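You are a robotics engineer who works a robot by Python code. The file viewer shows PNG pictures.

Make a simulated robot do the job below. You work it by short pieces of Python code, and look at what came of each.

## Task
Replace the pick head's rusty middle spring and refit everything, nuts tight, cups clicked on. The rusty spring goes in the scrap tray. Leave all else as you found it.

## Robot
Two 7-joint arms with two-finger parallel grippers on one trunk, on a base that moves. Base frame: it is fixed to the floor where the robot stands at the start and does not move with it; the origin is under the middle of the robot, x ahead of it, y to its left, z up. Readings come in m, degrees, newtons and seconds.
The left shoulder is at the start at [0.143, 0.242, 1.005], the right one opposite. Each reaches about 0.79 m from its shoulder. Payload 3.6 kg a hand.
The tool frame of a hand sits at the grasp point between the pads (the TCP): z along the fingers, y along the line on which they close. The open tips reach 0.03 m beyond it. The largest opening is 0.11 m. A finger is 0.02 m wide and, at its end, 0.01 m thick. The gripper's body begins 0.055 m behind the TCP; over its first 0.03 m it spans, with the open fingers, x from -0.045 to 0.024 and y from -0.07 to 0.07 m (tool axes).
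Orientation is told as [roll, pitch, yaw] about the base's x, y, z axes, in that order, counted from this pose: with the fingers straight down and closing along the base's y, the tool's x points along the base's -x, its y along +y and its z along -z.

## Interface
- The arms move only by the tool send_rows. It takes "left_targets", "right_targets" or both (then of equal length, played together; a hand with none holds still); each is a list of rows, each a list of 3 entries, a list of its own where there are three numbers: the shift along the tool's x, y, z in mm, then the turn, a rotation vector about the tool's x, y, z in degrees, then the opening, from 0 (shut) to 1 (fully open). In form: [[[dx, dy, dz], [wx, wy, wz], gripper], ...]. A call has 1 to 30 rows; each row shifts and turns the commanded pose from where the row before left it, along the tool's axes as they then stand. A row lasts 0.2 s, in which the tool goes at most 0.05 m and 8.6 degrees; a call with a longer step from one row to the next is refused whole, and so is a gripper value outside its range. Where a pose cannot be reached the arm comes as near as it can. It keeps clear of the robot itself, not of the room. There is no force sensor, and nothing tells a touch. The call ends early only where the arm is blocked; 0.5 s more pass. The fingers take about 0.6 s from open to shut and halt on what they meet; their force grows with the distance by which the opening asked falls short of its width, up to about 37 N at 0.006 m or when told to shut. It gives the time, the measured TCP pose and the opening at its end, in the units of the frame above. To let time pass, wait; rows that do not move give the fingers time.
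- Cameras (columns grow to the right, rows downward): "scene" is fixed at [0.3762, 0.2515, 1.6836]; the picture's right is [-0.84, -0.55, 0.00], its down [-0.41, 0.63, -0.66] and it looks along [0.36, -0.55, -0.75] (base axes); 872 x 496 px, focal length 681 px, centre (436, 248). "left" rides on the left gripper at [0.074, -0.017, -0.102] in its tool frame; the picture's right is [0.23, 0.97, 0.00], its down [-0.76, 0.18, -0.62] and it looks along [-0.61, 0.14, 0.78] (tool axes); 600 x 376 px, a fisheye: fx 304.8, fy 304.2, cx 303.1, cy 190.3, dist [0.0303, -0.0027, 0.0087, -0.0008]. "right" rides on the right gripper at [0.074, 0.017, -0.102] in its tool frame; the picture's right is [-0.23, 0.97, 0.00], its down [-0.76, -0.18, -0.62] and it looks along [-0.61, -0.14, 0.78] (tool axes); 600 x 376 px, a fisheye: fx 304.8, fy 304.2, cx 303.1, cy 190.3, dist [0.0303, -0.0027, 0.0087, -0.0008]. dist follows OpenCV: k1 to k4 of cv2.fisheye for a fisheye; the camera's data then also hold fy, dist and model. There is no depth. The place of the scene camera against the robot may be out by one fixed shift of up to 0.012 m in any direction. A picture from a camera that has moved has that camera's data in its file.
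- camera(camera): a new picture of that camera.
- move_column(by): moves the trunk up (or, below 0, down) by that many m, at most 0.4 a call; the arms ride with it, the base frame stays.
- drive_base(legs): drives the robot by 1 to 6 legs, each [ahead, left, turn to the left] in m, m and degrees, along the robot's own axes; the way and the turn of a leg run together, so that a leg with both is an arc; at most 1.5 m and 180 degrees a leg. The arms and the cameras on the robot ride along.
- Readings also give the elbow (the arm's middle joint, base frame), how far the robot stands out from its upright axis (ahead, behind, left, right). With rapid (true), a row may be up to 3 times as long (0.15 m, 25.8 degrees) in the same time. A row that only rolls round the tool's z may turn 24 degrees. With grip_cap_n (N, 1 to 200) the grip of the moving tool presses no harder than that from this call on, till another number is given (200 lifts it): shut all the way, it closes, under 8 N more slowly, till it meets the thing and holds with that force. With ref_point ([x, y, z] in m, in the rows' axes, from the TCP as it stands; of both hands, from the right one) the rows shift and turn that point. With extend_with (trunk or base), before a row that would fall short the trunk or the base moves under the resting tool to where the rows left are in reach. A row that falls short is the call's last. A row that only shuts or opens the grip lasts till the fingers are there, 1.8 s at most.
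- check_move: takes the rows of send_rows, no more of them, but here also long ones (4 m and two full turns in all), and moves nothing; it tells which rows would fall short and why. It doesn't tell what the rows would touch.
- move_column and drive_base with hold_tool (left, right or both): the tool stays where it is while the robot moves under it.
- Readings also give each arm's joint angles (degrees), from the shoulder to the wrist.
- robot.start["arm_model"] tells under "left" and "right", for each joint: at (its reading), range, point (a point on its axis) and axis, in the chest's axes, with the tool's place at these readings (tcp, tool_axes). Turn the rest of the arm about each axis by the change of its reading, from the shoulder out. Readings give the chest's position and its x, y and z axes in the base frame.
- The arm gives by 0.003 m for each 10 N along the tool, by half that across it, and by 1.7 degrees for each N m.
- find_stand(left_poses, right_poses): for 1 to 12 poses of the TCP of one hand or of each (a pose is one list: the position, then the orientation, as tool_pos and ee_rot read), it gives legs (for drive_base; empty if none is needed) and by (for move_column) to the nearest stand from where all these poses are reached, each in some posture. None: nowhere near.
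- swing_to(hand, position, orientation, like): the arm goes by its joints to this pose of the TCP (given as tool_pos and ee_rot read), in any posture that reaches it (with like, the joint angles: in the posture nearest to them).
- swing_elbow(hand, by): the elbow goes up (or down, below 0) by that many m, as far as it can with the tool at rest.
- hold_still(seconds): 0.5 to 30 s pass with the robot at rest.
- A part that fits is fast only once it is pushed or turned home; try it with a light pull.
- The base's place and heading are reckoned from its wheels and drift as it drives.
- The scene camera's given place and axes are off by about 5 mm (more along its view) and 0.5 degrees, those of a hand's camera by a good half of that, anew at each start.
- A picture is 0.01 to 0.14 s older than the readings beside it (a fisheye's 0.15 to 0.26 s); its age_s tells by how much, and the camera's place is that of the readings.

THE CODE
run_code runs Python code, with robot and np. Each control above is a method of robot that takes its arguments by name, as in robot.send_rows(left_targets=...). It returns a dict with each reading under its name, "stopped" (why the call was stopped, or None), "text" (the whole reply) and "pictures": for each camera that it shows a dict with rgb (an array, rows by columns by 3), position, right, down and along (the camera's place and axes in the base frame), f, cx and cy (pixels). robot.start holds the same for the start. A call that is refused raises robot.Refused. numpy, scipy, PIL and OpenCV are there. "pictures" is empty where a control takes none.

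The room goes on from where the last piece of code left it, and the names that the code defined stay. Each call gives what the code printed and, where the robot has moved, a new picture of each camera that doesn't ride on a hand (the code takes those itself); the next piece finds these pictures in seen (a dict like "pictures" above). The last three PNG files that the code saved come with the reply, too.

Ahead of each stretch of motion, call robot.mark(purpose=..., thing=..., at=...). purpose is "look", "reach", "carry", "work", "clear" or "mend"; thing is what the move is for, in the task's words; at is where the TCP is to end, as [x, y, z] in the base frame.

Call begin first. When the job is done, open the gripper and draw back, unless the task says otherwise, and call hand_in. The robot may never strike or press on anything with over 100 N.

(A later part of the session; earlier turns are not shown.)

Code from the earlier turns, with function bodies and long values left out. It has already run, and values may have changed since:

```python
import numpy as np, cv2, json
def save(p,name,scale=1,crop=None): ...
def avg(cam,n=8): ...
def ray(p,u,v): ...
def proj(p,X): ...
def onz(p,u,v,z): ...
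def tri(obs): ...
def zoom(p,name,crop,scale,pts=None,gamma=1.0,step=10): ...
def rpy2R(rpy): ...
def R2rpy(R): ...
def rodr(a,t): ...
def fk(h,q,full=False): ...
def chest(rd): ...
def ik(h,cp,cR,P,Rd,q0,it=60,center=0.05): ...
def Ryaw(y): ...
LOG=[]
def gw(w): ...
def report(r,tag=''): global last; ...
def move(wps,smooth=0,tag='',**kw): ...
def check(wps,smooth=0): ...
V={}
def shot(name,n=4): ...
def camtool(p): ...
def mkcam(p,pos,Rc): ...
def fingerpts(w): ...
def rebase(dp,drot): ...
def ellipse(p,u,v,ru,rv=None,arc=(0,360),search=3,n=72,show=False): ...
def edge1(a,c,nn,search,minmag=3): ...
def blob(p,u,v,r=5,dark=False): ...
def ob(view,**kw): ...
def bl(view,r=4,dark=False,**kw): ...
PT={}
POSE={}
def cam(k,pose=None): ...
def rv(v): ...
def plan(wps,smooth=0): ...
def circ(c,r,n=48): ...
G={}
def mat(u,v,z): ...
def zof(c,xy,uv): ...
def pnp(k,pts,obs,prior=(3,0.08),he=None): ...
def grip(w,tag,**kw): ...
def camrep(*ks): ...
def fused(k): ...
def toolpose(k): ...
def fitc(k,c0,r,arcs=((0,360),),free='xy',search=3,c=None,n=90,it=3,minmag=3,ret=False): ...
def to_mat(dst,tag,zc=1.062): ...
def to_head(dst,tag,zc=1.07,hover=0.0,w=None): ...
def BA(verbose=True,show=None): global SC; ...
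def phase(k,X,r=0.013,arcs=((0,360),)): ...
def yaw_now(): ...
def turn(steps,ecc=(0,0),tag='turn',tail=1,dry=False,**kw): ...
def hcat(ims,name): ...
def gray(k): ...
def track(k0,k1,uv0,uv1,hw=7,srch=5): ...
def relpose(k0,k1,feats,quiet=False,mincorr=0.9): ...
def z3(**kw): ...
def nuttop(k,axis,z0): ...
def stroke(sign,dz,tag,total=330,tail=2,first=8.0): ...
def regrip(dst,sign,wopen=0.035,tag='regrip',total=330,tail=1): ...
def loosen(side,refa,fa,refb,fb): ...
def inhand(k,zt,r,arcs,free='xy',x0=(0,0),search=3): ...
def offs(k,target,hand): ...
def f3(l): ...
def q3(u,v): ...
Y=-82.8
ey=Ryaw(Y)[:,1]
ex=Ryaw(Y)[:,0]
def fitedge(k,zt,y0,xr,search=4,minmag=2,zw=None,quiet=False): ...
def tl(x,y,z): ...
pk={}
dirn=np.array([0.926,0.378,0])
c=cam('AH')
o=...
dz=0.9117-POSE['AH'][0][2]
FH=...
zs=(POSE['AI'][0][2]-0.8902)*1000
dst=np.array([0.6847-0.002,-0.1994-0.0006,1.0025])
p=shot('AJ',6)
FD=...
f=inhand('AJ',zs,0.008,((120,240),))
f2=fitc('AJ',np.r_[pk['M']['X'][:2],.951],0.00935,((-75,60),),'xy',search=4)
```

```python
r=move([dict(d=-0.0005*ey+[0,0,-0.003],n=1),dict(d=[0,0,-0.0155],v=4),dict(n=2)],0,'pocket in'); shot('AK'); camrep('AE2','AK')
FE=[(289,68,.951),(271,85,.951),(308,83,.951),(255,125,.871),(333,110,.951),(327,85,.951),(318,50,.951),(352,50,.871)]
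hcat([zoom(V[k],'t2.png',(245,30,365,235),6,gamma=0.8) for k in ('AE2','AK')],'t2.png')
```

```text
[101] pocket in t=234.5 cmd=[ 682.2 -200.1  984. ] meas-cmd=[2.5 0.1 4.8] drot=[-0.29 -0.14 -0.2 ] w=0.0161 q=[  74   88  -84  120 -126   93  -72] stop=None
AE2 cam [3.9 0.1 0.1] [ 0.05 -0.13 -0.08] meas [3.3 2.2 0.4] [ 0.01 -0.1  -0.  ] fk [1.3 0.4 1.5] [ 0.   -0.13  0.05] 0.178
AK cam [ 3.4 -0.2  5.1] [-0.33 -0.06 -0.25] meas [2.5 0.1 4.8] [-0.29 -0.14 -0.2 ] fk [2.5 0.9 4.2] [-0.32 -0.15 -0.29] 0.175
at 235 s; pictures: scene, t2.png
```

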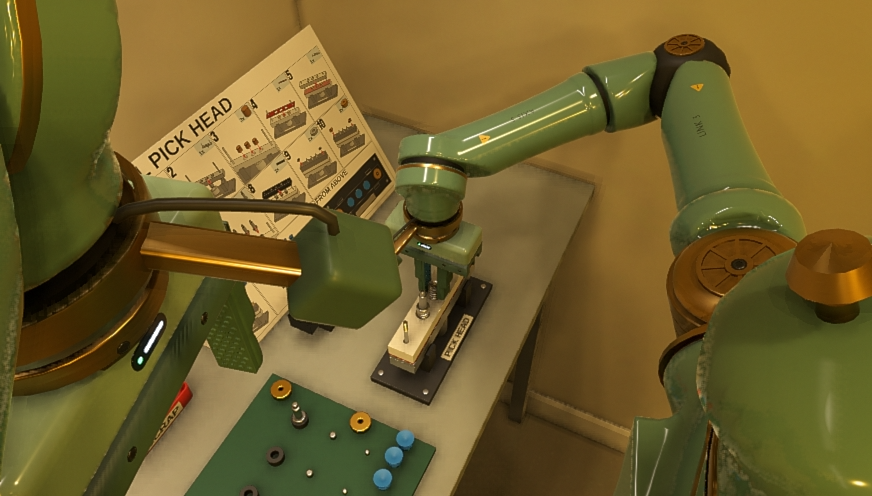

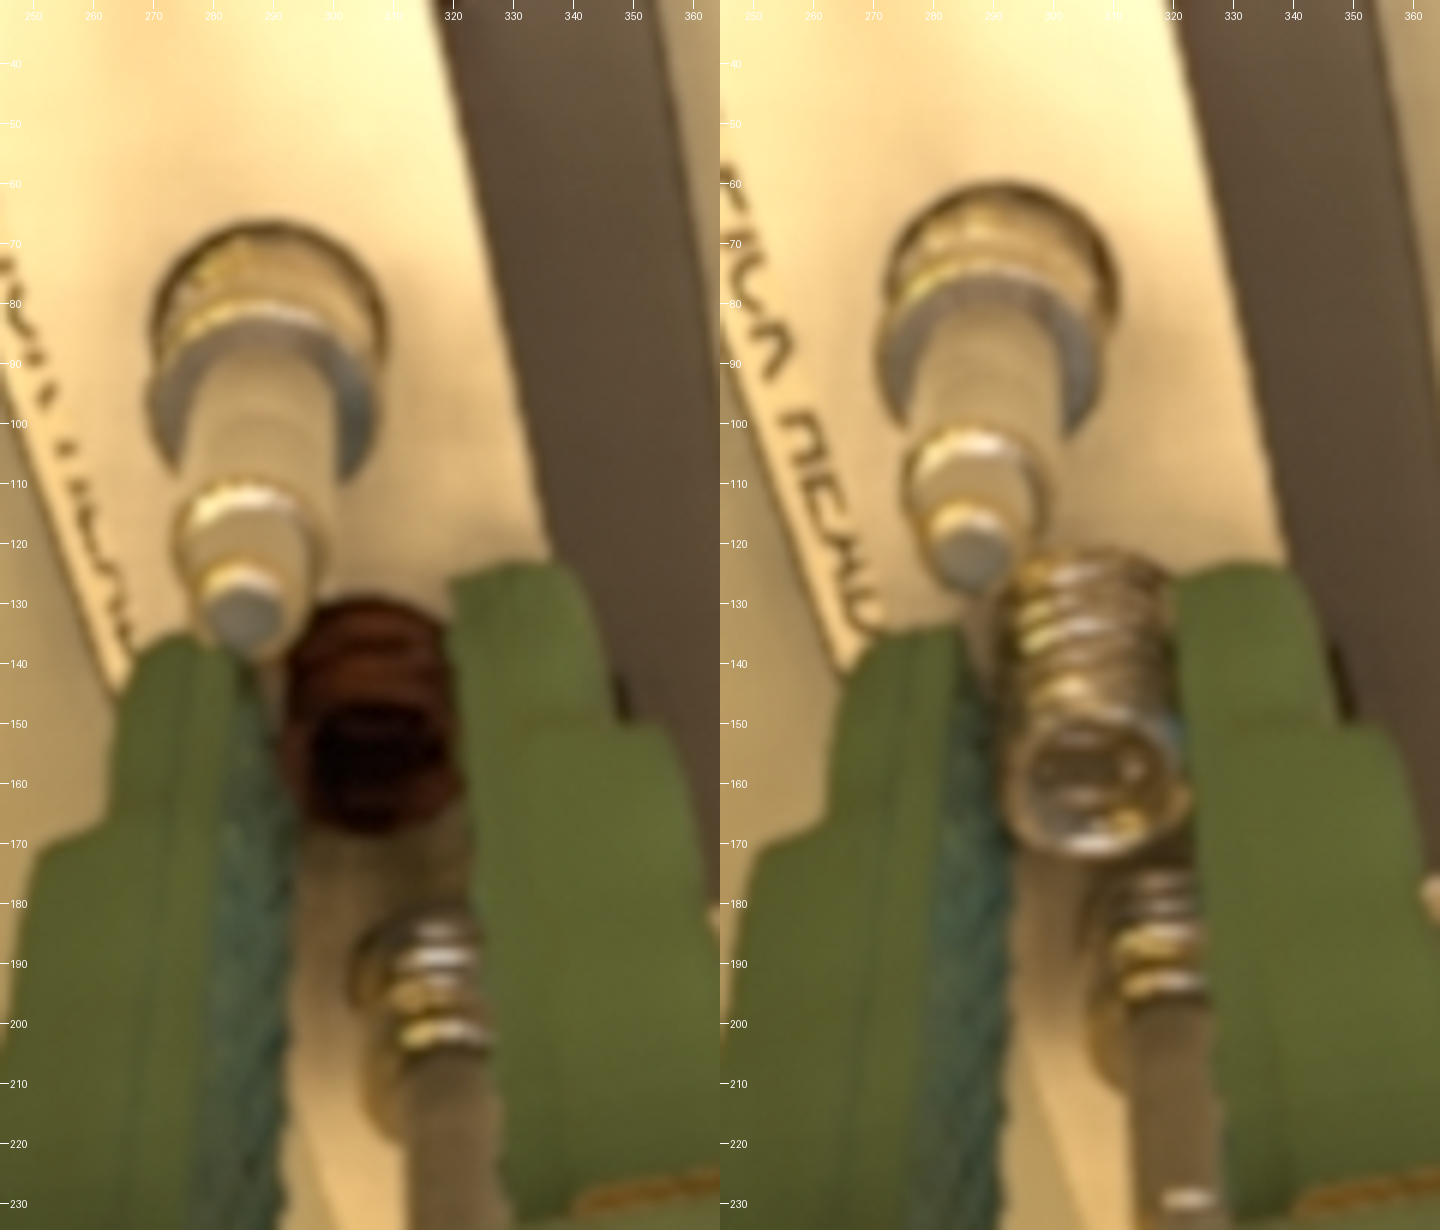

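```python
for k in ('AE2','AE3','AJ','AK'):
    POSE.pop(k,None); T,Rt=toolpose(k); print(k,(T*1000).round(1))
    fitc(k,pk['L']['X'],0.0096,((-85,85),),'xy',search=5)
    if k!='AK': fitc(k,pk['M']['X'],0.00935,((-60,40),) if k!='AE3' else ((-140,140),),'xy' if k!='AE3' else 'xyr',search=4)
for k,zt in (('AE3',21.5),('AJ',20.7),('AK',15)):
    print(k); inhand(k,zt,0.008,((120,240),),search=4); inhand(k,zt+23.7,0.008,((-60,40),),search=3)
S8=avg('scene',8); zoom(S8,'r2.png',(410,255,460,320),14,gamma=0.8)
hcat([zoom(V[k],'t2.png',(280,105,335,180),11,gamma=0.8) for k in ('AE3','AJ','AK')],'t2.png')
```

```text
AE2 [ 685.6 -197.8  984.1]
  AE2 circle W=[ 680.9 -165.6  951. ] r=9.60 tool=[32.5  -0.7  33.07] n=43/43 mad=0.04
  AE2 circle W=[ 686.6 -199.   951. ] r=9.35 tool=[-1.37  0.82 33.06] n=25/25 mad=0.54
AE3 [ 686.1 -198.4 1023.3]
  AE3 circle W=[ 682.2 -165.4  951. ] r=9.60 tool=[33.16  0.01 72.32] n=43/43 mad=0.04
  AE3 circle W=[ 686.4 -198.5  951. ] r=9.33 tool=[-0.22  0.13 72.3 ] n=70/70 mad=0.06
AJ [ 686.  -199.4 1001.6]
  AJ circle W=[ 681.2 -166.5  951. ] r=9.60 tool=[33.28 -0.77 50.54] n=43/43 mad=0.06
  AJ circle W=[ 685.4 -199.7  951. ] r=9.35 tool=[-0.2  -0.68 50.59] n=25/25 mad=0.05
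AK [ 684.6 -199.7  989.1]
  AK circle W=[ 681.1 -165.9  951. ] r=9.60 tool=[34.17  0.54 37.87] n=43/43 mad=0.07
AE3
  AE3 circle W=[ 686.2 -199.4 1001.8] r=8.00 tool=[-1.05 -0.1  21.5 ] n=30/30 mad=0.13
  AE3 circle W=[ 690.9 -196.1  978.1] r=8.00 tool=[ 1.56  4.97 45.21] n=17/25 mad=0.57
AJ
  AJ circle W=[ 686.2 -199.2  980.9] r=8.00 tool=[ 0.21  0.25 20.7 ] n=23/30 mad=0.24
  AJ circle W=[ 686.2 -199.6  957.2] r=8.00 tool=[-0.21  0.14 44.4 ] n=22/25 mad=0.18
AK
  AK circle W=[ 684.6 -198.2  974.1] r=8.00 tool=[ 1.57  0.09 14.99] n=29/30 mad=0.27
  AK circle W=[ 687.2 -198.6  950.4] r=8.00 tool=[ 1.    2.67 38.7 ] n=22/25 mad=0.60
at 235 s; pictures: r2.png, t2.png
```

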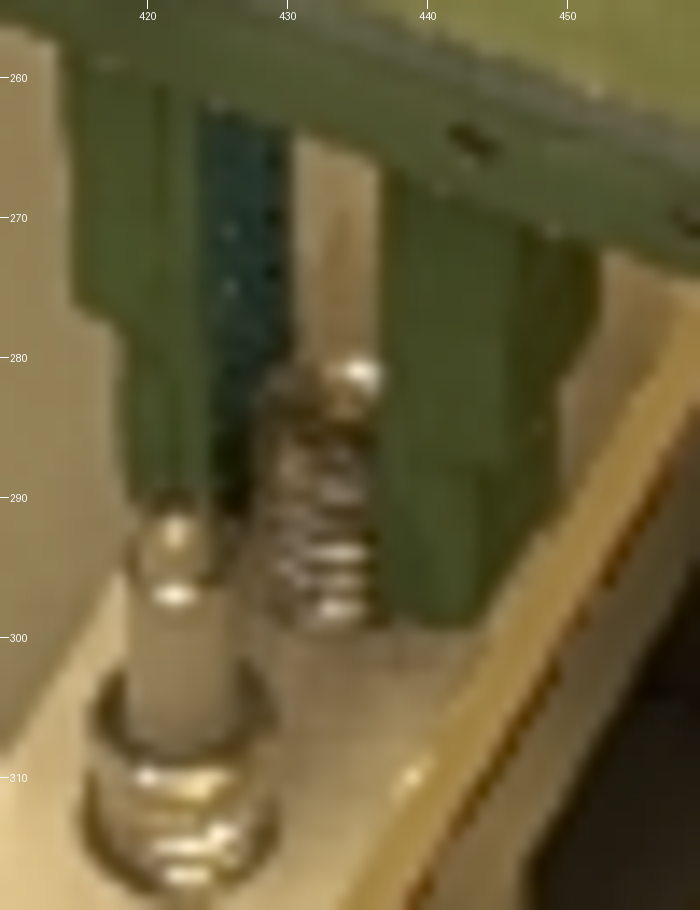

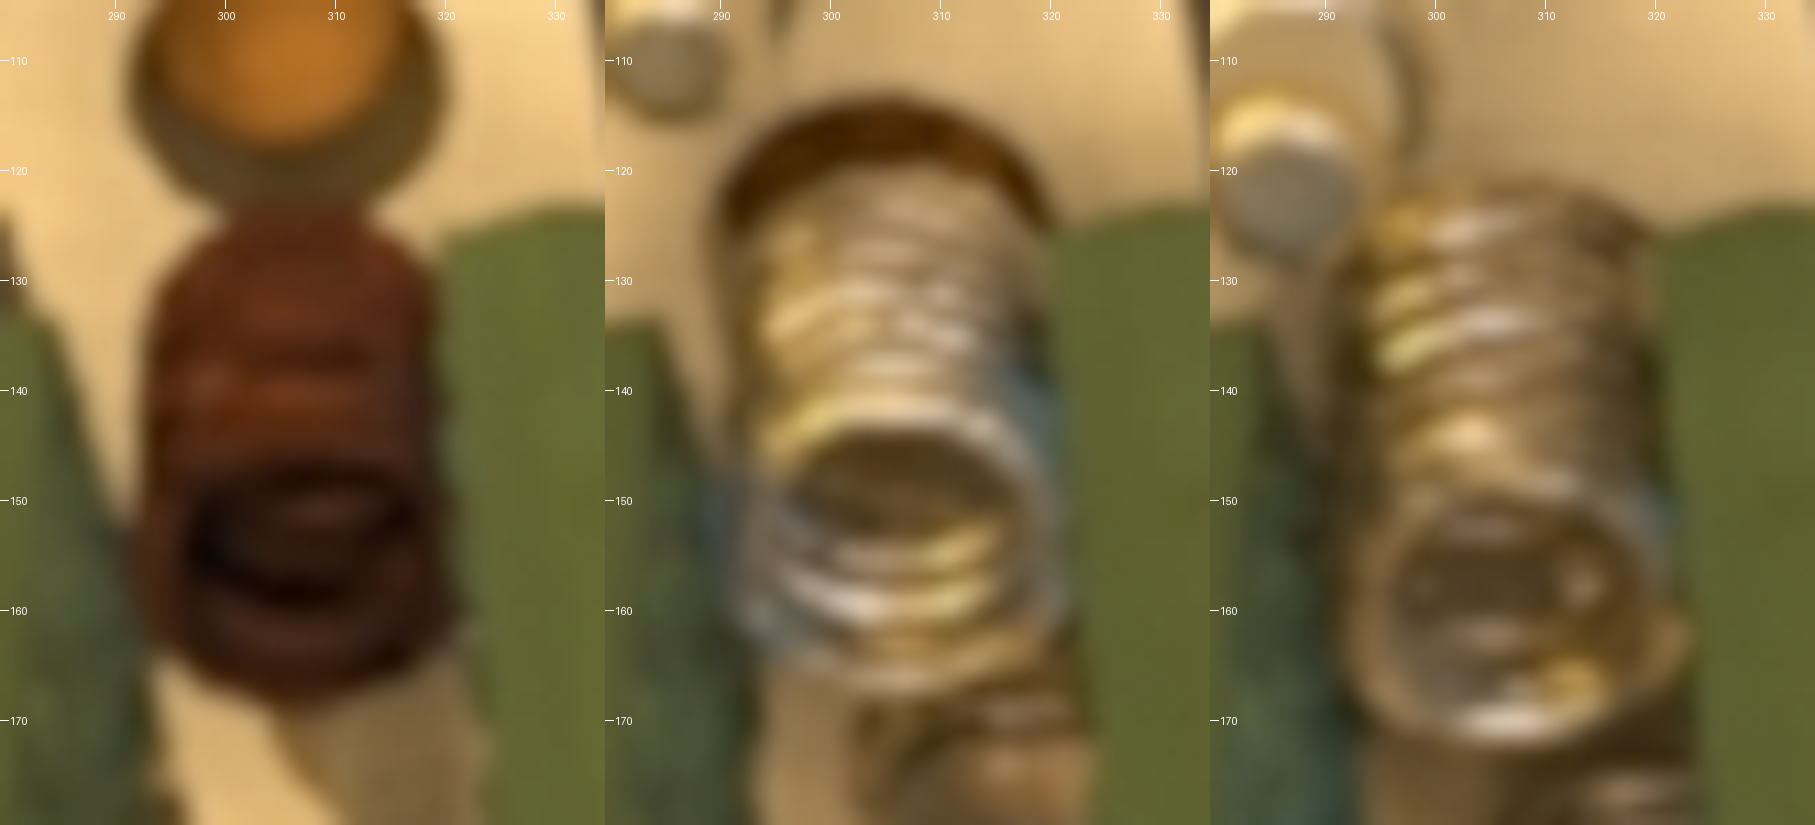

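```python
robot.mark(purpose='mend',thing='new spring',at=[0.6846,-0.2015,0.993])
r=move([dict(d=[0,0,0.006],n=1),dict(d=-0.002*ex+[0,0,0.004],n=1),dict(n=2)],0,'ease off'); shot('AL',8); camrep('AL')
fitc('AL',pk['L']['X'],0.0096,((-85,85),),'xy',search=5)
hcat([zoom(V[k],'t2.png',(280,105,335,180),14,gamma=0.9,step=5) for k in ('AI','AL')],'t2.png')
S9=avg('scene',8); zoom(S9,'r2.png',(410,255,460,320),14,gamma=0.8)
```

```text
[102] ease off t=235.5 cmd=[ 682.5 -202.   994. ] meas-cmd=[4.  0.9 0.3] drot=[-0.09 -0.11 -0.1 ] w=0.0161 q=[  75   89  -83  120 -126   94  -73] stop=None
AL cam [ 6.1  0.1 -1. ] [-0.06 -0.02 -0.1 ] meas [4.  0.9 0.3] [-0.09 -0.11 -0.1 ] fk [3.1 1.6 0.4] [-0.03 -0.21 -0.1 ] 0.174
  AL circle W=[ 681.5 -166.1  951. ] r=9.60 tool=[35.41 -1.16 42.69] n=43/43 mad=0.08
at 236 s; pictures: scene, t2.png, r2.png
```

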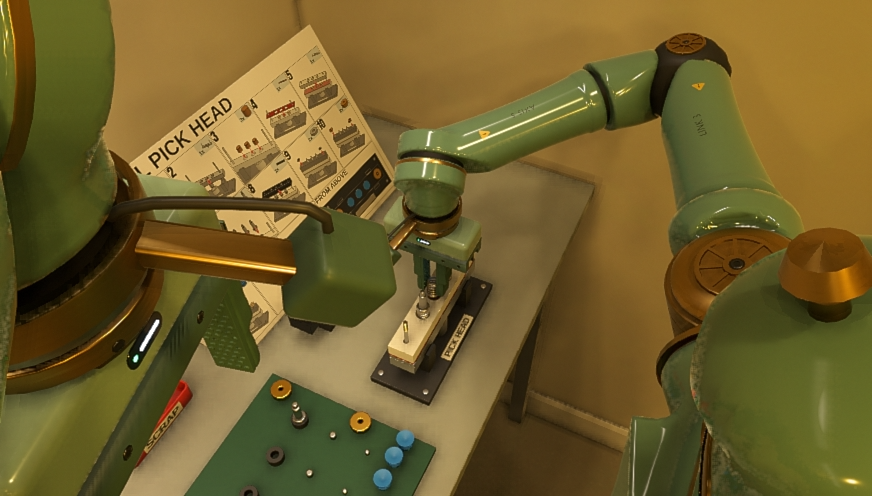

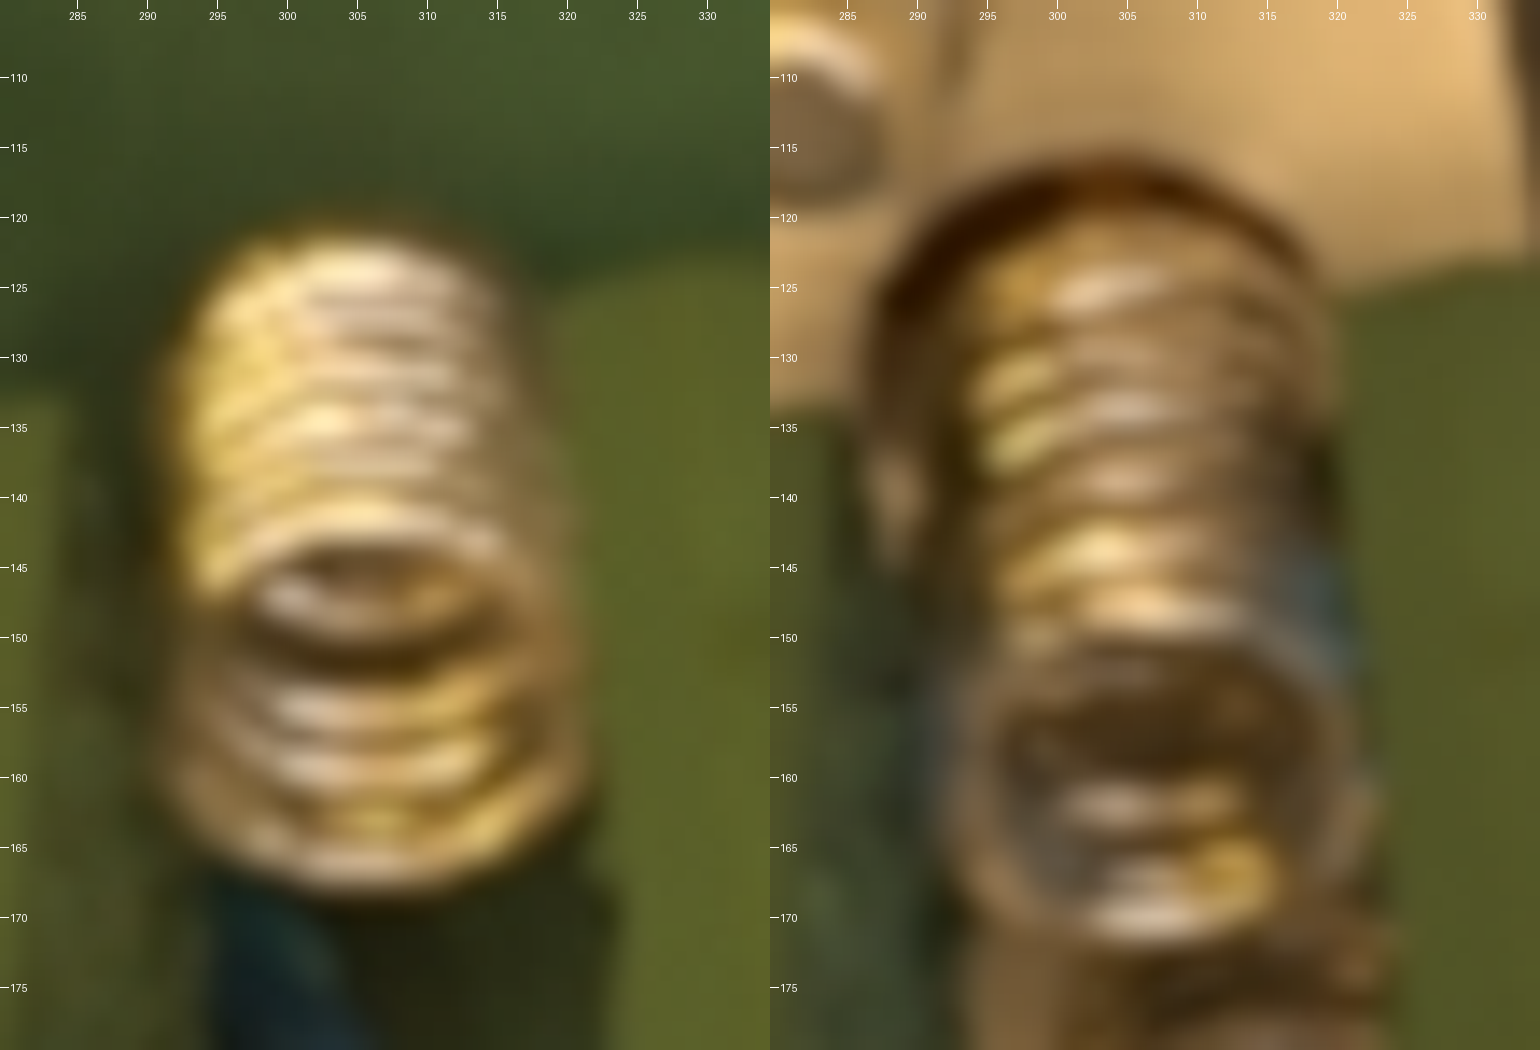

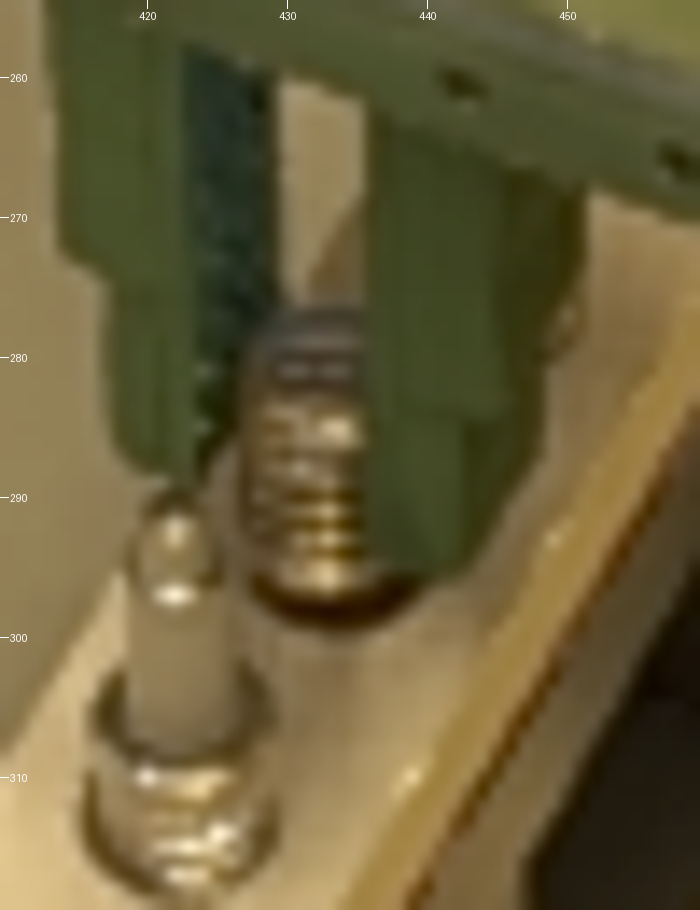

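```python
p=shot('AM',8)
ims=[zoom(V[k],'t.png',(270,70,400,200),5,gamma=0.7) for k in ['AK','AM']]
hcat(ims,'a.png')
ims=[zoom(V[k],'t.png',(270,70,400,200),5,gamma=0.7) for k in ['AE','AE2']]
hcat(ims,'b.png')
save(V['AM'],'c.png',2)
camrep('AE','AE2','AJ','AK','AL','AM')
for l in LOG[-14:]: print(l['tag'],(l['cp']*1000).round(1),((l['mp']-l['cp'])*1000).round(1),l['w'])
```

```text
AE cam [ 3.1  0.7 -0.9] [-0.01 -0.15 -0.09] meas [2.9 2.4 0.2] [-0.07 -0.21  0.  ] fk [1.1 0.5 1.7] [ 0.01 -0.27  0.03] 0.178
AE2 cam [3.9 0.1 0.1] [ 0.05 -0.13 -0.08] meas [3.3 2.2 0.4] [ 0.01 -0.1  -0.  ] fk [1.3 0.4 1.5] [ 0.   -0.13  0.05] 0.178
AJ cam [ 4.7 -1.  -1.3] [-0.07 -0.09 -0.04] meas [ 2.8  1.2 -0.7] [-0.09 -0.11 -0.1 ] fk [ 2.2  1.3 -1.7] [-0.08 -0.16 -0.16] 0.175
AK cam [ 3.4 -0.2  5.1] [-0.33 -0.06 -0.25] meas [2.5 0.1 4.8] [-0.29 -0.14 -0.2 ] fk [2.5 0.9 4.2] [-0.32 -0.15 -0.29] 0.175
AL cam [ 6.1  0.1 -1. ] [-0.06 -0.02 -0.1 ] meas [4.  0.9 0.3] [-0.09 -0.11 -0.1 ] fk [3.1 1.6 0.4] [-0.03 -0.21 -0.1 ] 0.174
AM cam [ 6.1  0.1 -1. ] [-0.06 -0.02 -0.1 ] meas [4.  0.9 0.3] [-0.09 -0.11 -0.1 ] fk [3.1 1.6 0.4] [-0.03 -0.21 -0.1 ] 0.174
release stem [749.6  14.  917.5] [1.4 0.9 0.3] 0.0258
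spring hover [ 682.6 -200.3 1001.2] [ 1.4 -0.1  1.1] 0.0287
spring pre [ 682.5 -199.4  983.7] [2.9 2.4 0.2] 0.0287
spring grip [ 682.5 -199.4  983.7] [3.3 2.2 0.4] 0.0163
spring lift [ 682.5 -199.4 1023.7] [ 4.3  0.4 -0.4] 0.0163
tray hover [919.9 107.4 952. ] [0.6 2.6 2.4] 0.0163
tray down [923.9 108.4 910.5] [2.4 0.6 1.1] 0.0163
tray release [913.9 104.4 956.5] [0.8 0.1 1.2] 0.0261
new hover [622.6  53.1 926.3] [ 1.6  1.5 -2.1] 0.0261
new pre [621.8  52.3 912.4] [ 2.8  0.3 -1.3] 0.0261
new grip [621.8  52.3 912.4] [ 2.7 -0.2 -1.1] 0.0161
pocket hover [ 682.7 -200.  1002.5] [ 2.8  1.2 -0.7] 0.0161
pocket in [ 682.2 -200.1  984. ] [2.5 0.1 4.8] 0.0161
ease off [ 682.5 -202.   994. ] [4.  0.9 0.3] 0.0161
at 236 s; pictures: t.png, b.png, c.png
```

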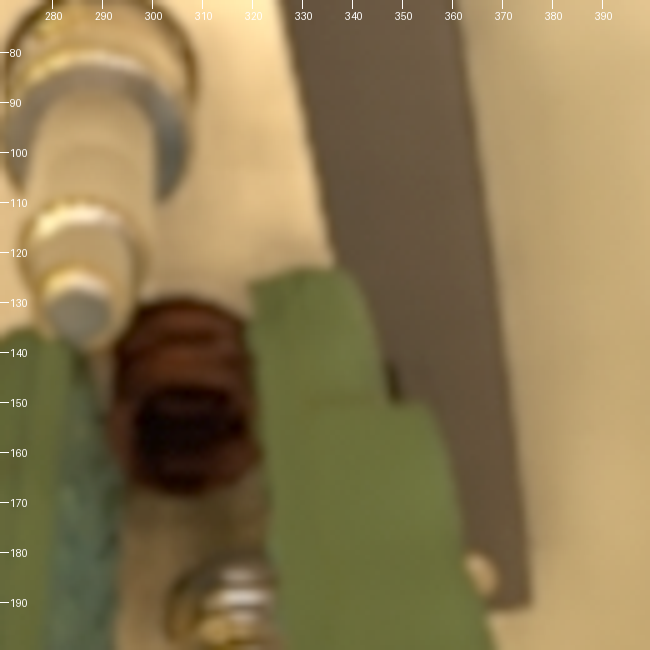

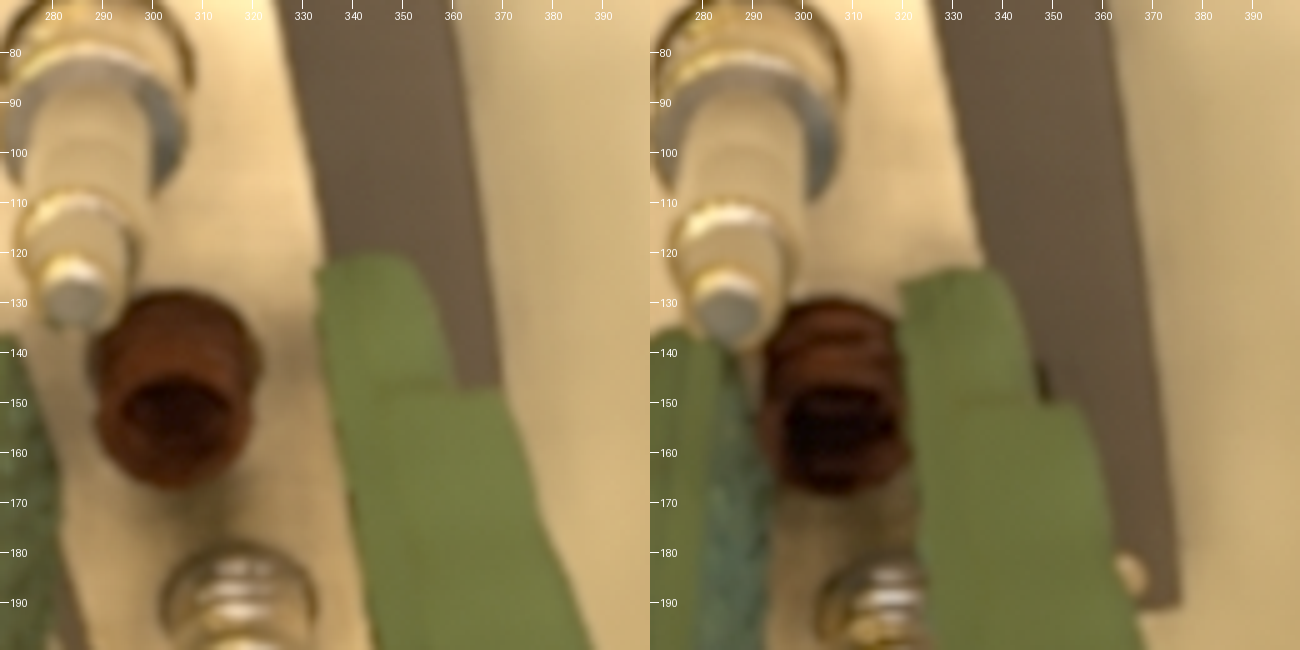

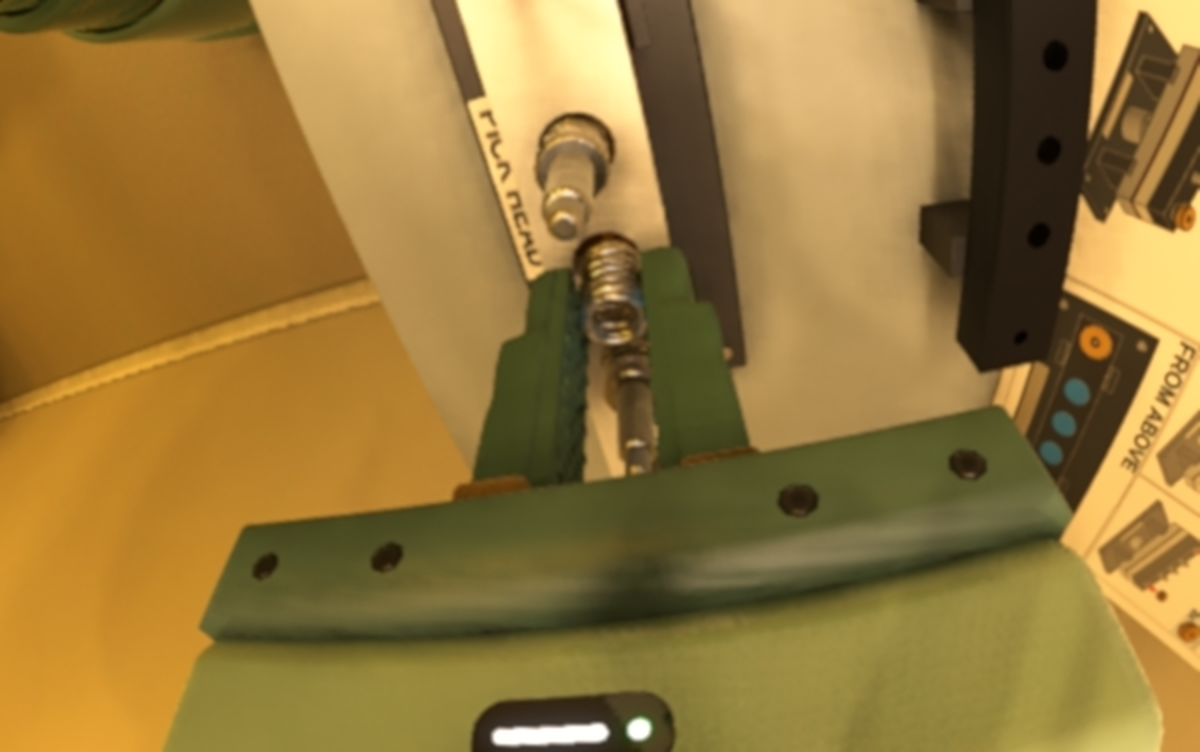

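```python
import os
def Z(k,crop,scale,pts=None,gamma=0.8):
    im=zoom(V[k] if isinstance(k,str) else k,'/tmp/t.png',crop,scale,pts,gamma); 
    try: os.remove('/tmp/t.png')
    except: pass
    return im
hcat([Z(k,(275,100,340,185),9) for k in ['AK','AM']],'a.png')
hcat([Z(k,(275,90,340,175),9) for k in ['AJ','AD']],'b.png')
```

```text
at 236 s; pictures: a.png, b.png
```

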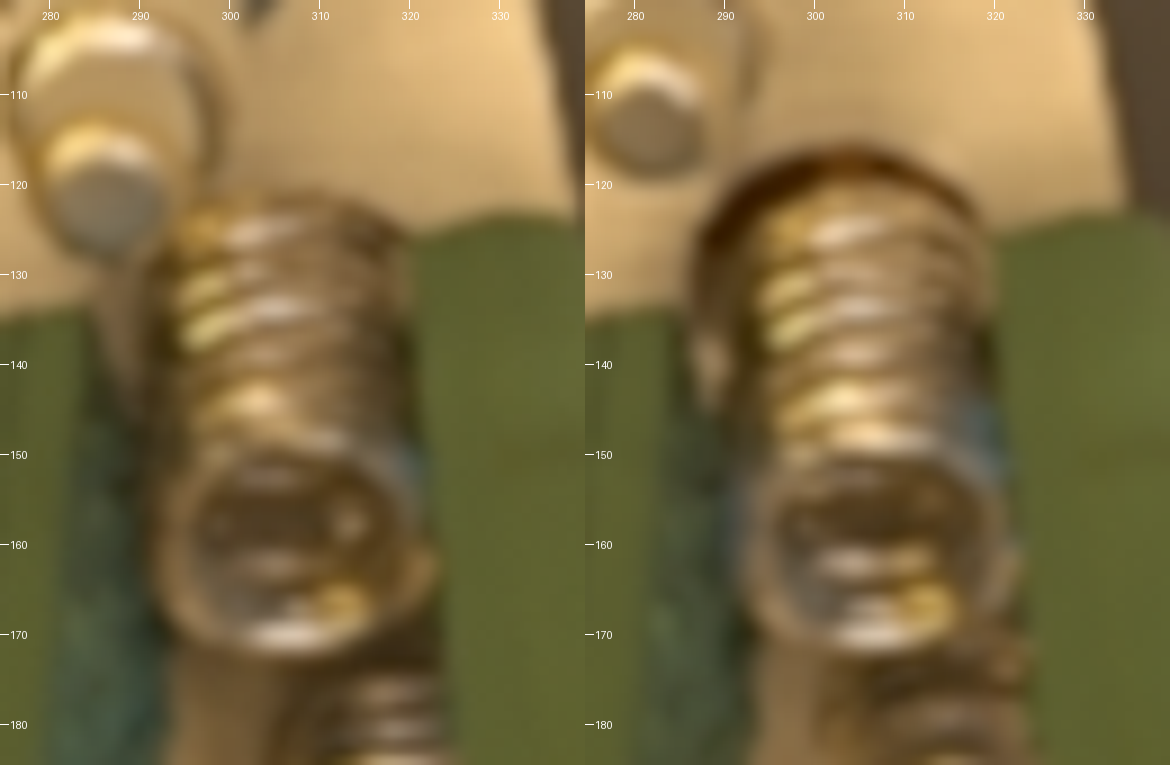

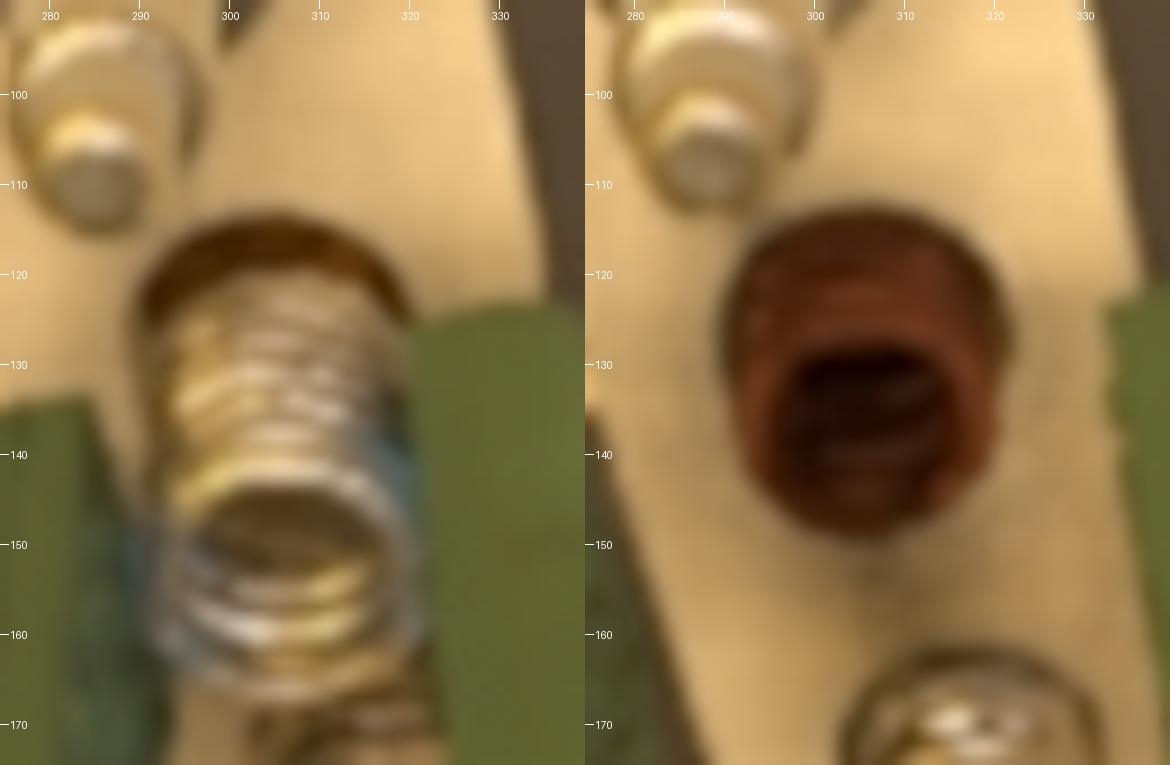

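```python
T,Rt=toolpose('AM')
f1=fitc('AM',T+Rt@np.array([2.0,-1.1,42.7])/1000,0.00935,arcs=((-100,50),),free='xy',search=2)
f2=fitc('AM',T+Rt@np.array([2.0,-1.1,42.7])/1000,0.00935,arcs=((-100,50),),free='xyr',search=2)
c=cam('AM')
def toolcirc(k,x,y,z,r):
    T,Rt=toolpose(k); t=np.linspace(0,2*np.pi,48); P=np.stack([x+r*np.cos(t),y+r*np.sin(t),z+0*t],1)/1000
    return proj(cam(k),T+P@Rt.T)
pts=np.r_[f1['uv'],toolcirc('AM',3.0,0,38.5,8),toolcirc('AM',1.4,0,15,8)]
hcat([Z('AM',(275,100,340,185),9,pts),Z('AM',(275,100,340,185),9,None,0.6)],'a.png')
s=avg('scene',8); V['sAM']=s
P=proj(SC,np.array([[0.6847,-0.1994,0.951]])); print(P)
u,v=P[0].astype(int)
Z(s,(u-50,v-45,u+50,v+35),9).save('b.png')
```

```text
AM circle W=[ 685.7 -199.2  951. ] r=9.35 tool=[ 2.01 -1.12 42.7 ] n=38/38 mad=0.16
  AM circle W=[ 685.9 -199.6  951. ] r=9.72 tool=[ 1.57 -1.   42.7 ] n=38/38 mad=0.06
[[433.624  293.6028]]
at 236 s; pictures: a.png, b.png
```

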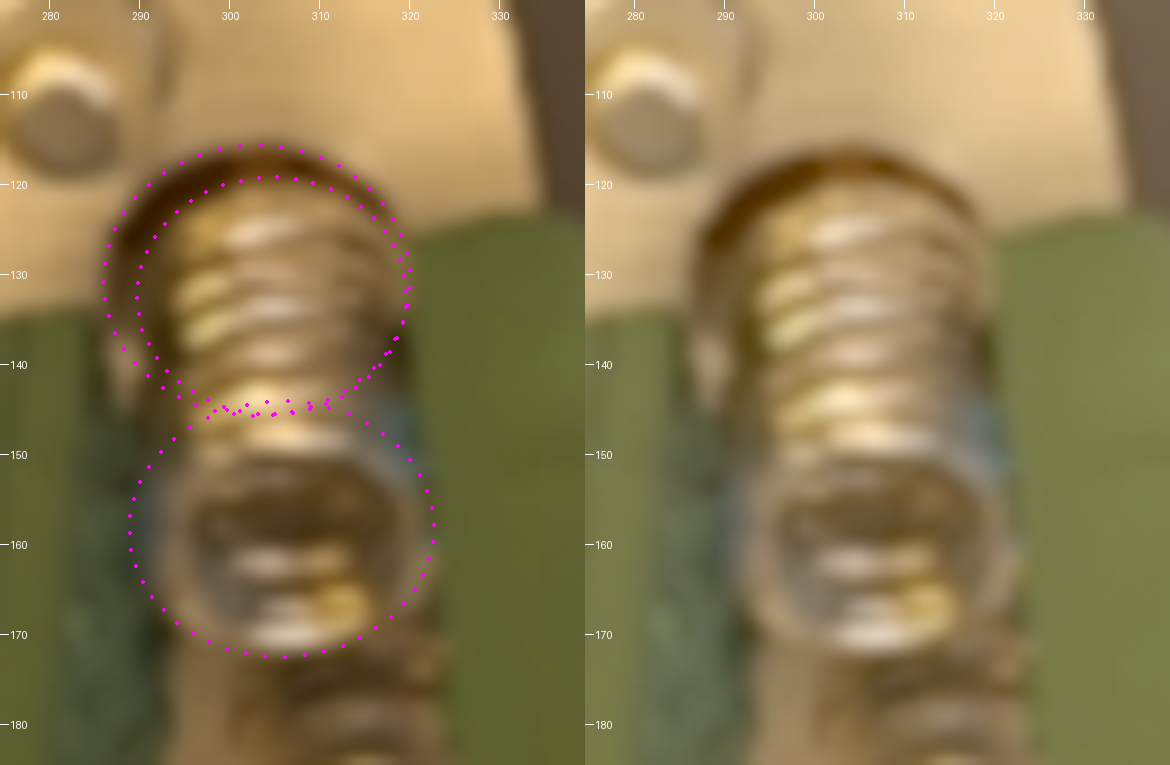

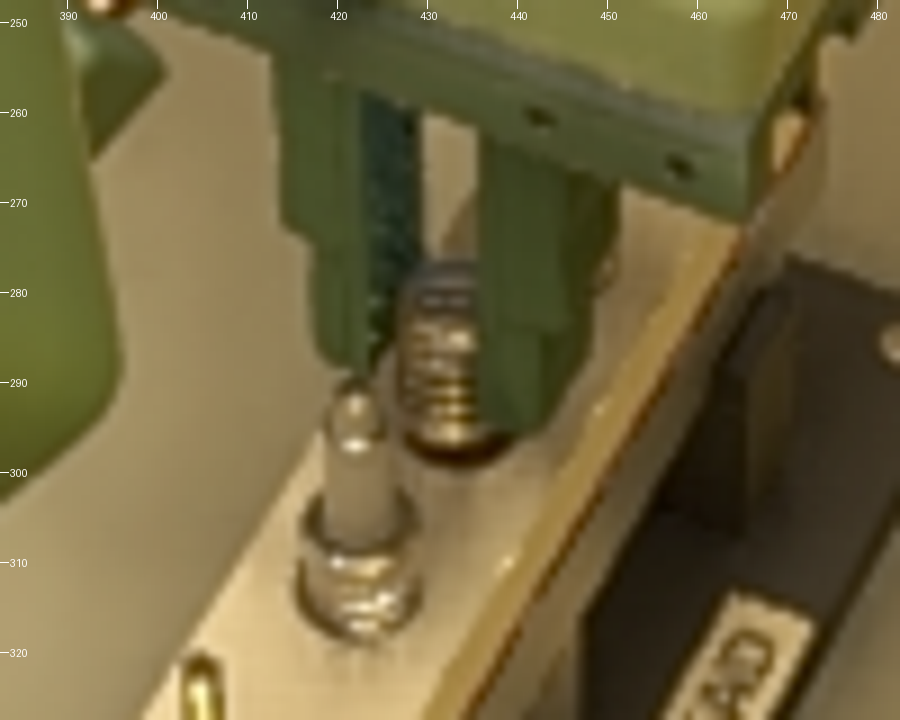

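```python
robot.mark(purpose='carry',thing='new spring',at=[0.6858,-0.2015,0.983])
move([dict(p=[0.6822,-0.2031,0.9912],n=2),dict(n=2)],0,'over pocket')
shot('AN',6)
T,Rt=toolpose('AN')
f1=fitc('AN',np.array([685.7,-199.2,951])/1000,0.00935,arcs=((-100,50),),free='xy',search=3)
camrep('AN')
pts=np.r_[f1['uv'],toolcirc('AN',3.0,0,38.5,8)]
hcat([Z('AN',(275,100,340,185),9,pts),Z('AN',(275,100,340,185),9,None,0.6)],'a.png')
```

```text
[103] over pocket t=236.4 cmd=[ 682.2 -203.1  991.2] meas-cmd=[ 3.6  1.4 -0.1] drot=[-0.09 -0.11 -0.2 ] w=0.0161 q=[  74   89  -84  120 -126   93  -72] stop=None
  AN circle W=[ 685.5 -199.3  951. ] r=9.35 tool=[ 2.27 -0.35 40.34] n=34/38 mad=0.13
AN cam [5.2 0.9 0.2] [-0.08 -0.11 -0.11] meas [ 3.6  1.4 -0.1] [-0.09 -0.11 -0.2 ] fk [2.1 1.4 0. ] [-0.12 -0.21 -0.12] 0.174
at 236 s; pictures: scene, a.png
```

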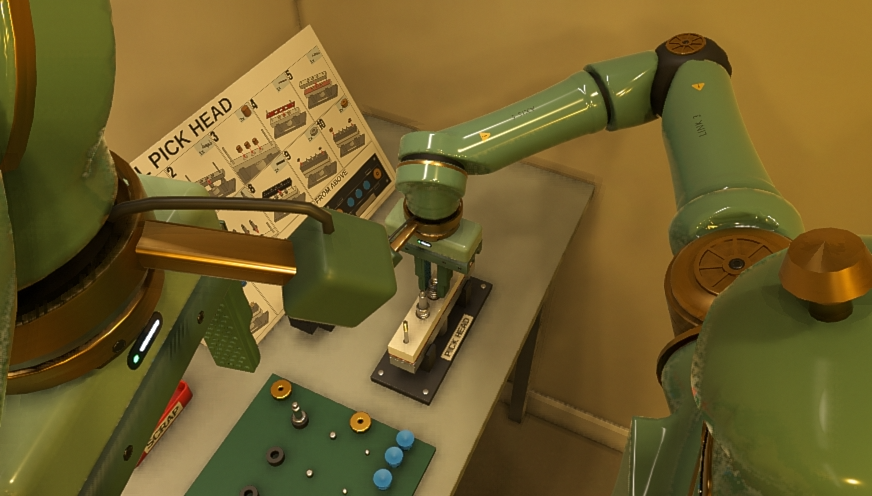

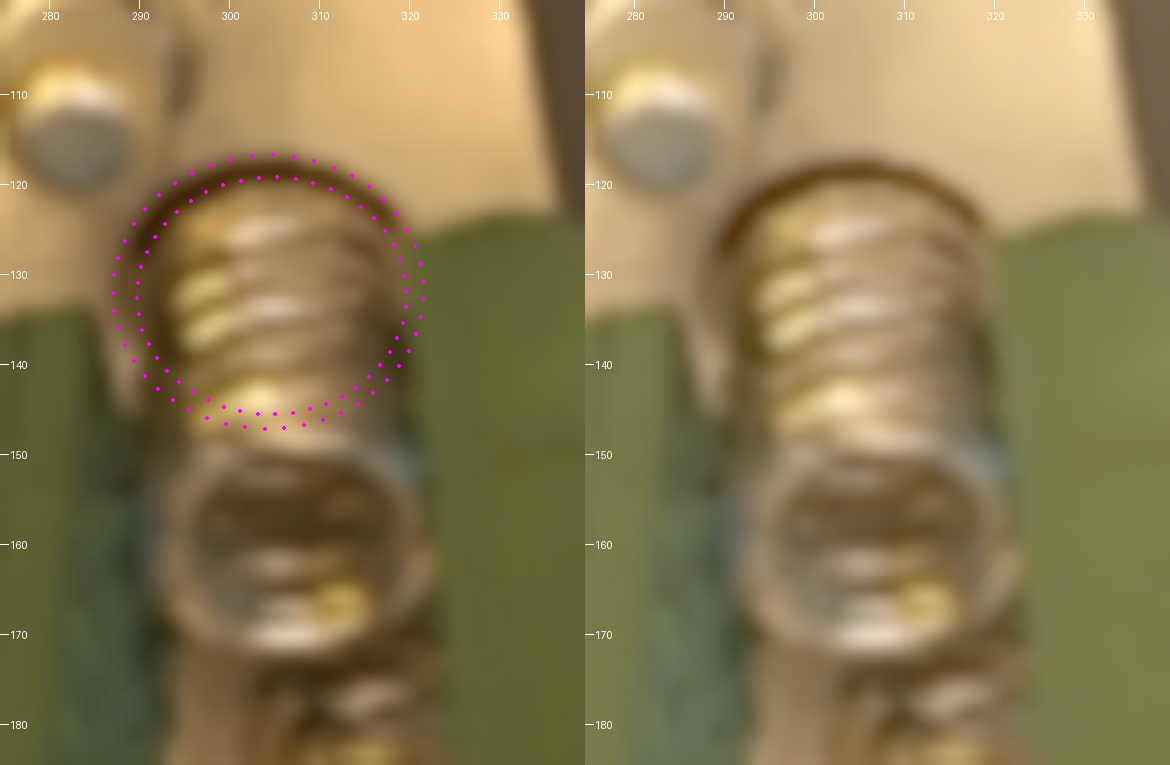

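```python
move([dict(p=[0.6823,-0.2038,0.9905],n=1),dict(p=[0.6823,-0.2038,0.9862],n=2),dict(n=2)],0,'foot in')
shot('AO',6)
T,Rt=toolpose('AO')
camrep('AO')
pts=np.r_[proj(cam('AO'),circ(np.array([685.5,-199.3,951])/1000,0.00935)),toolcirc('AO',1.4,0,15,8)]
hcat([Z('AO',(275,100,340,185),9,pts),Z('AO',(275,100,340,185),9,None,0.6)],'a.png')
```

```text
[104] foot in t=237.5 cmd=[ 682.3 -203.8  986.2] meas-cmd=[1.6 1.9 0. ] drot=[-0.09 -0.11 -0.2 ] w=0.0161 q=[  74   89  -84  120 -126   92  -72] stop=None
AO cam [ 3.5  0.7 -1. ] [-0.07 -0.09 -0.14] meas [1.6 1.9 0. ] [-0.09 -0.11 -0.2 ] fk [1.7 1.  0.9] [-0.13 -0.18 -0.16] 0.174
at 238 s; pictures: scene, a.png
```

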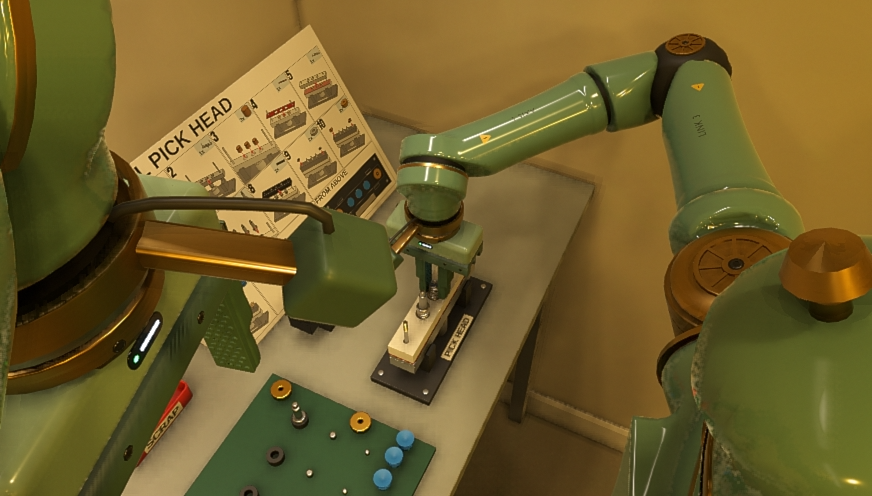

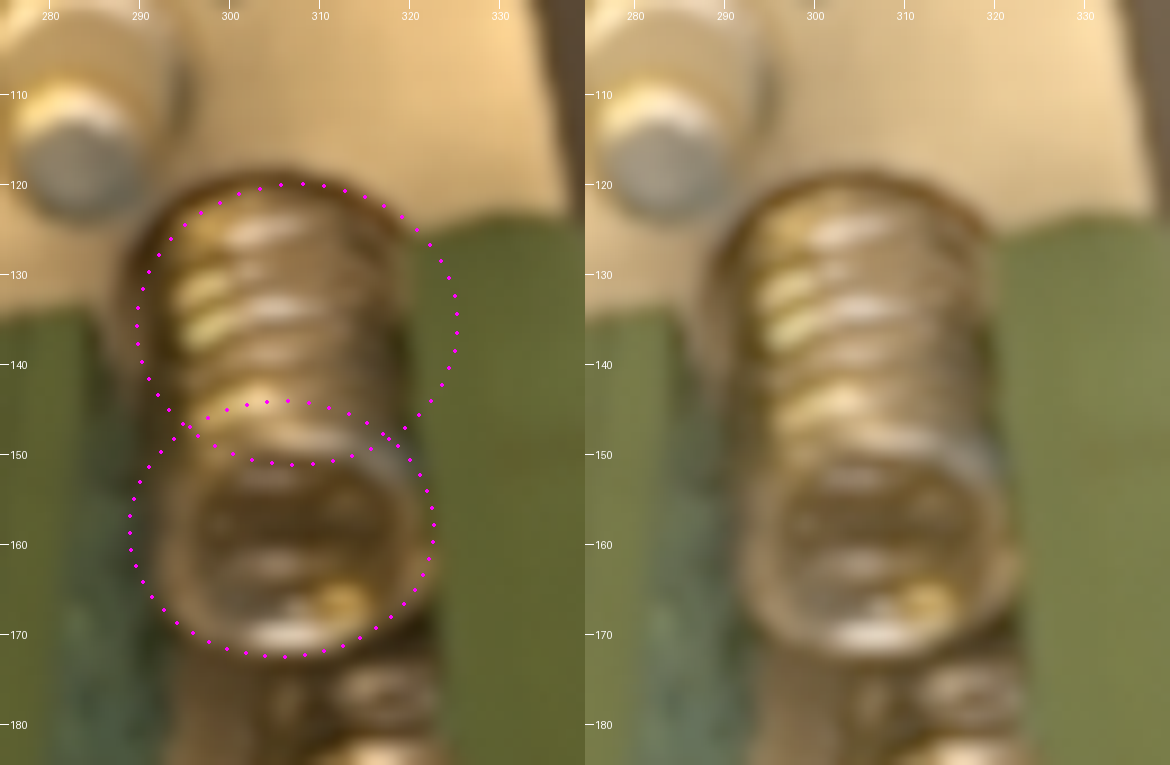

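```python
T,Rt=toolpose('AO')
f1=fitc('AO',T+Rt@np.array([3.0,-0.5,T[2]*1000-951])/1000,0.00935,arcs=((-90,50),),free='xy',search=2)
r=move([dict(p=[0.6821,-0.2031,0.9822],n=2),dict(n=2)],0,'spring in')
shot('AP',6); camrep('AP')
hcat([Z('AP',(275,100,340,185),9,None,0.7)],'a.png')
```

```text
AO circle W=[ 683.4 -200.   951. ] r=9.35 tool=[ 2.15 -0.74 34.79] n=29/35 mad=0.37
[105] spring in t=238.4 cmd=[ 682.1 -203.1  982.2] meas-cmd=[ 3.7  2.5 -0.4] drot=[-0.09 -0.11 -0.2 ] w=0.0161 q=[  73   88  -84  119 -126   91  -72] stop=None
AP cam [ 5.   0.5 -0.6] [-0.15 -0.2  -0.27] meas [ 3.7  2.5 -0.4] [-0.09 -0.11 -0.2 ] fk [2.8 0.9 0.2] [-0.1 -0.2 -0.2] 0.174
at 238 s; pictures: scene, a.png
```

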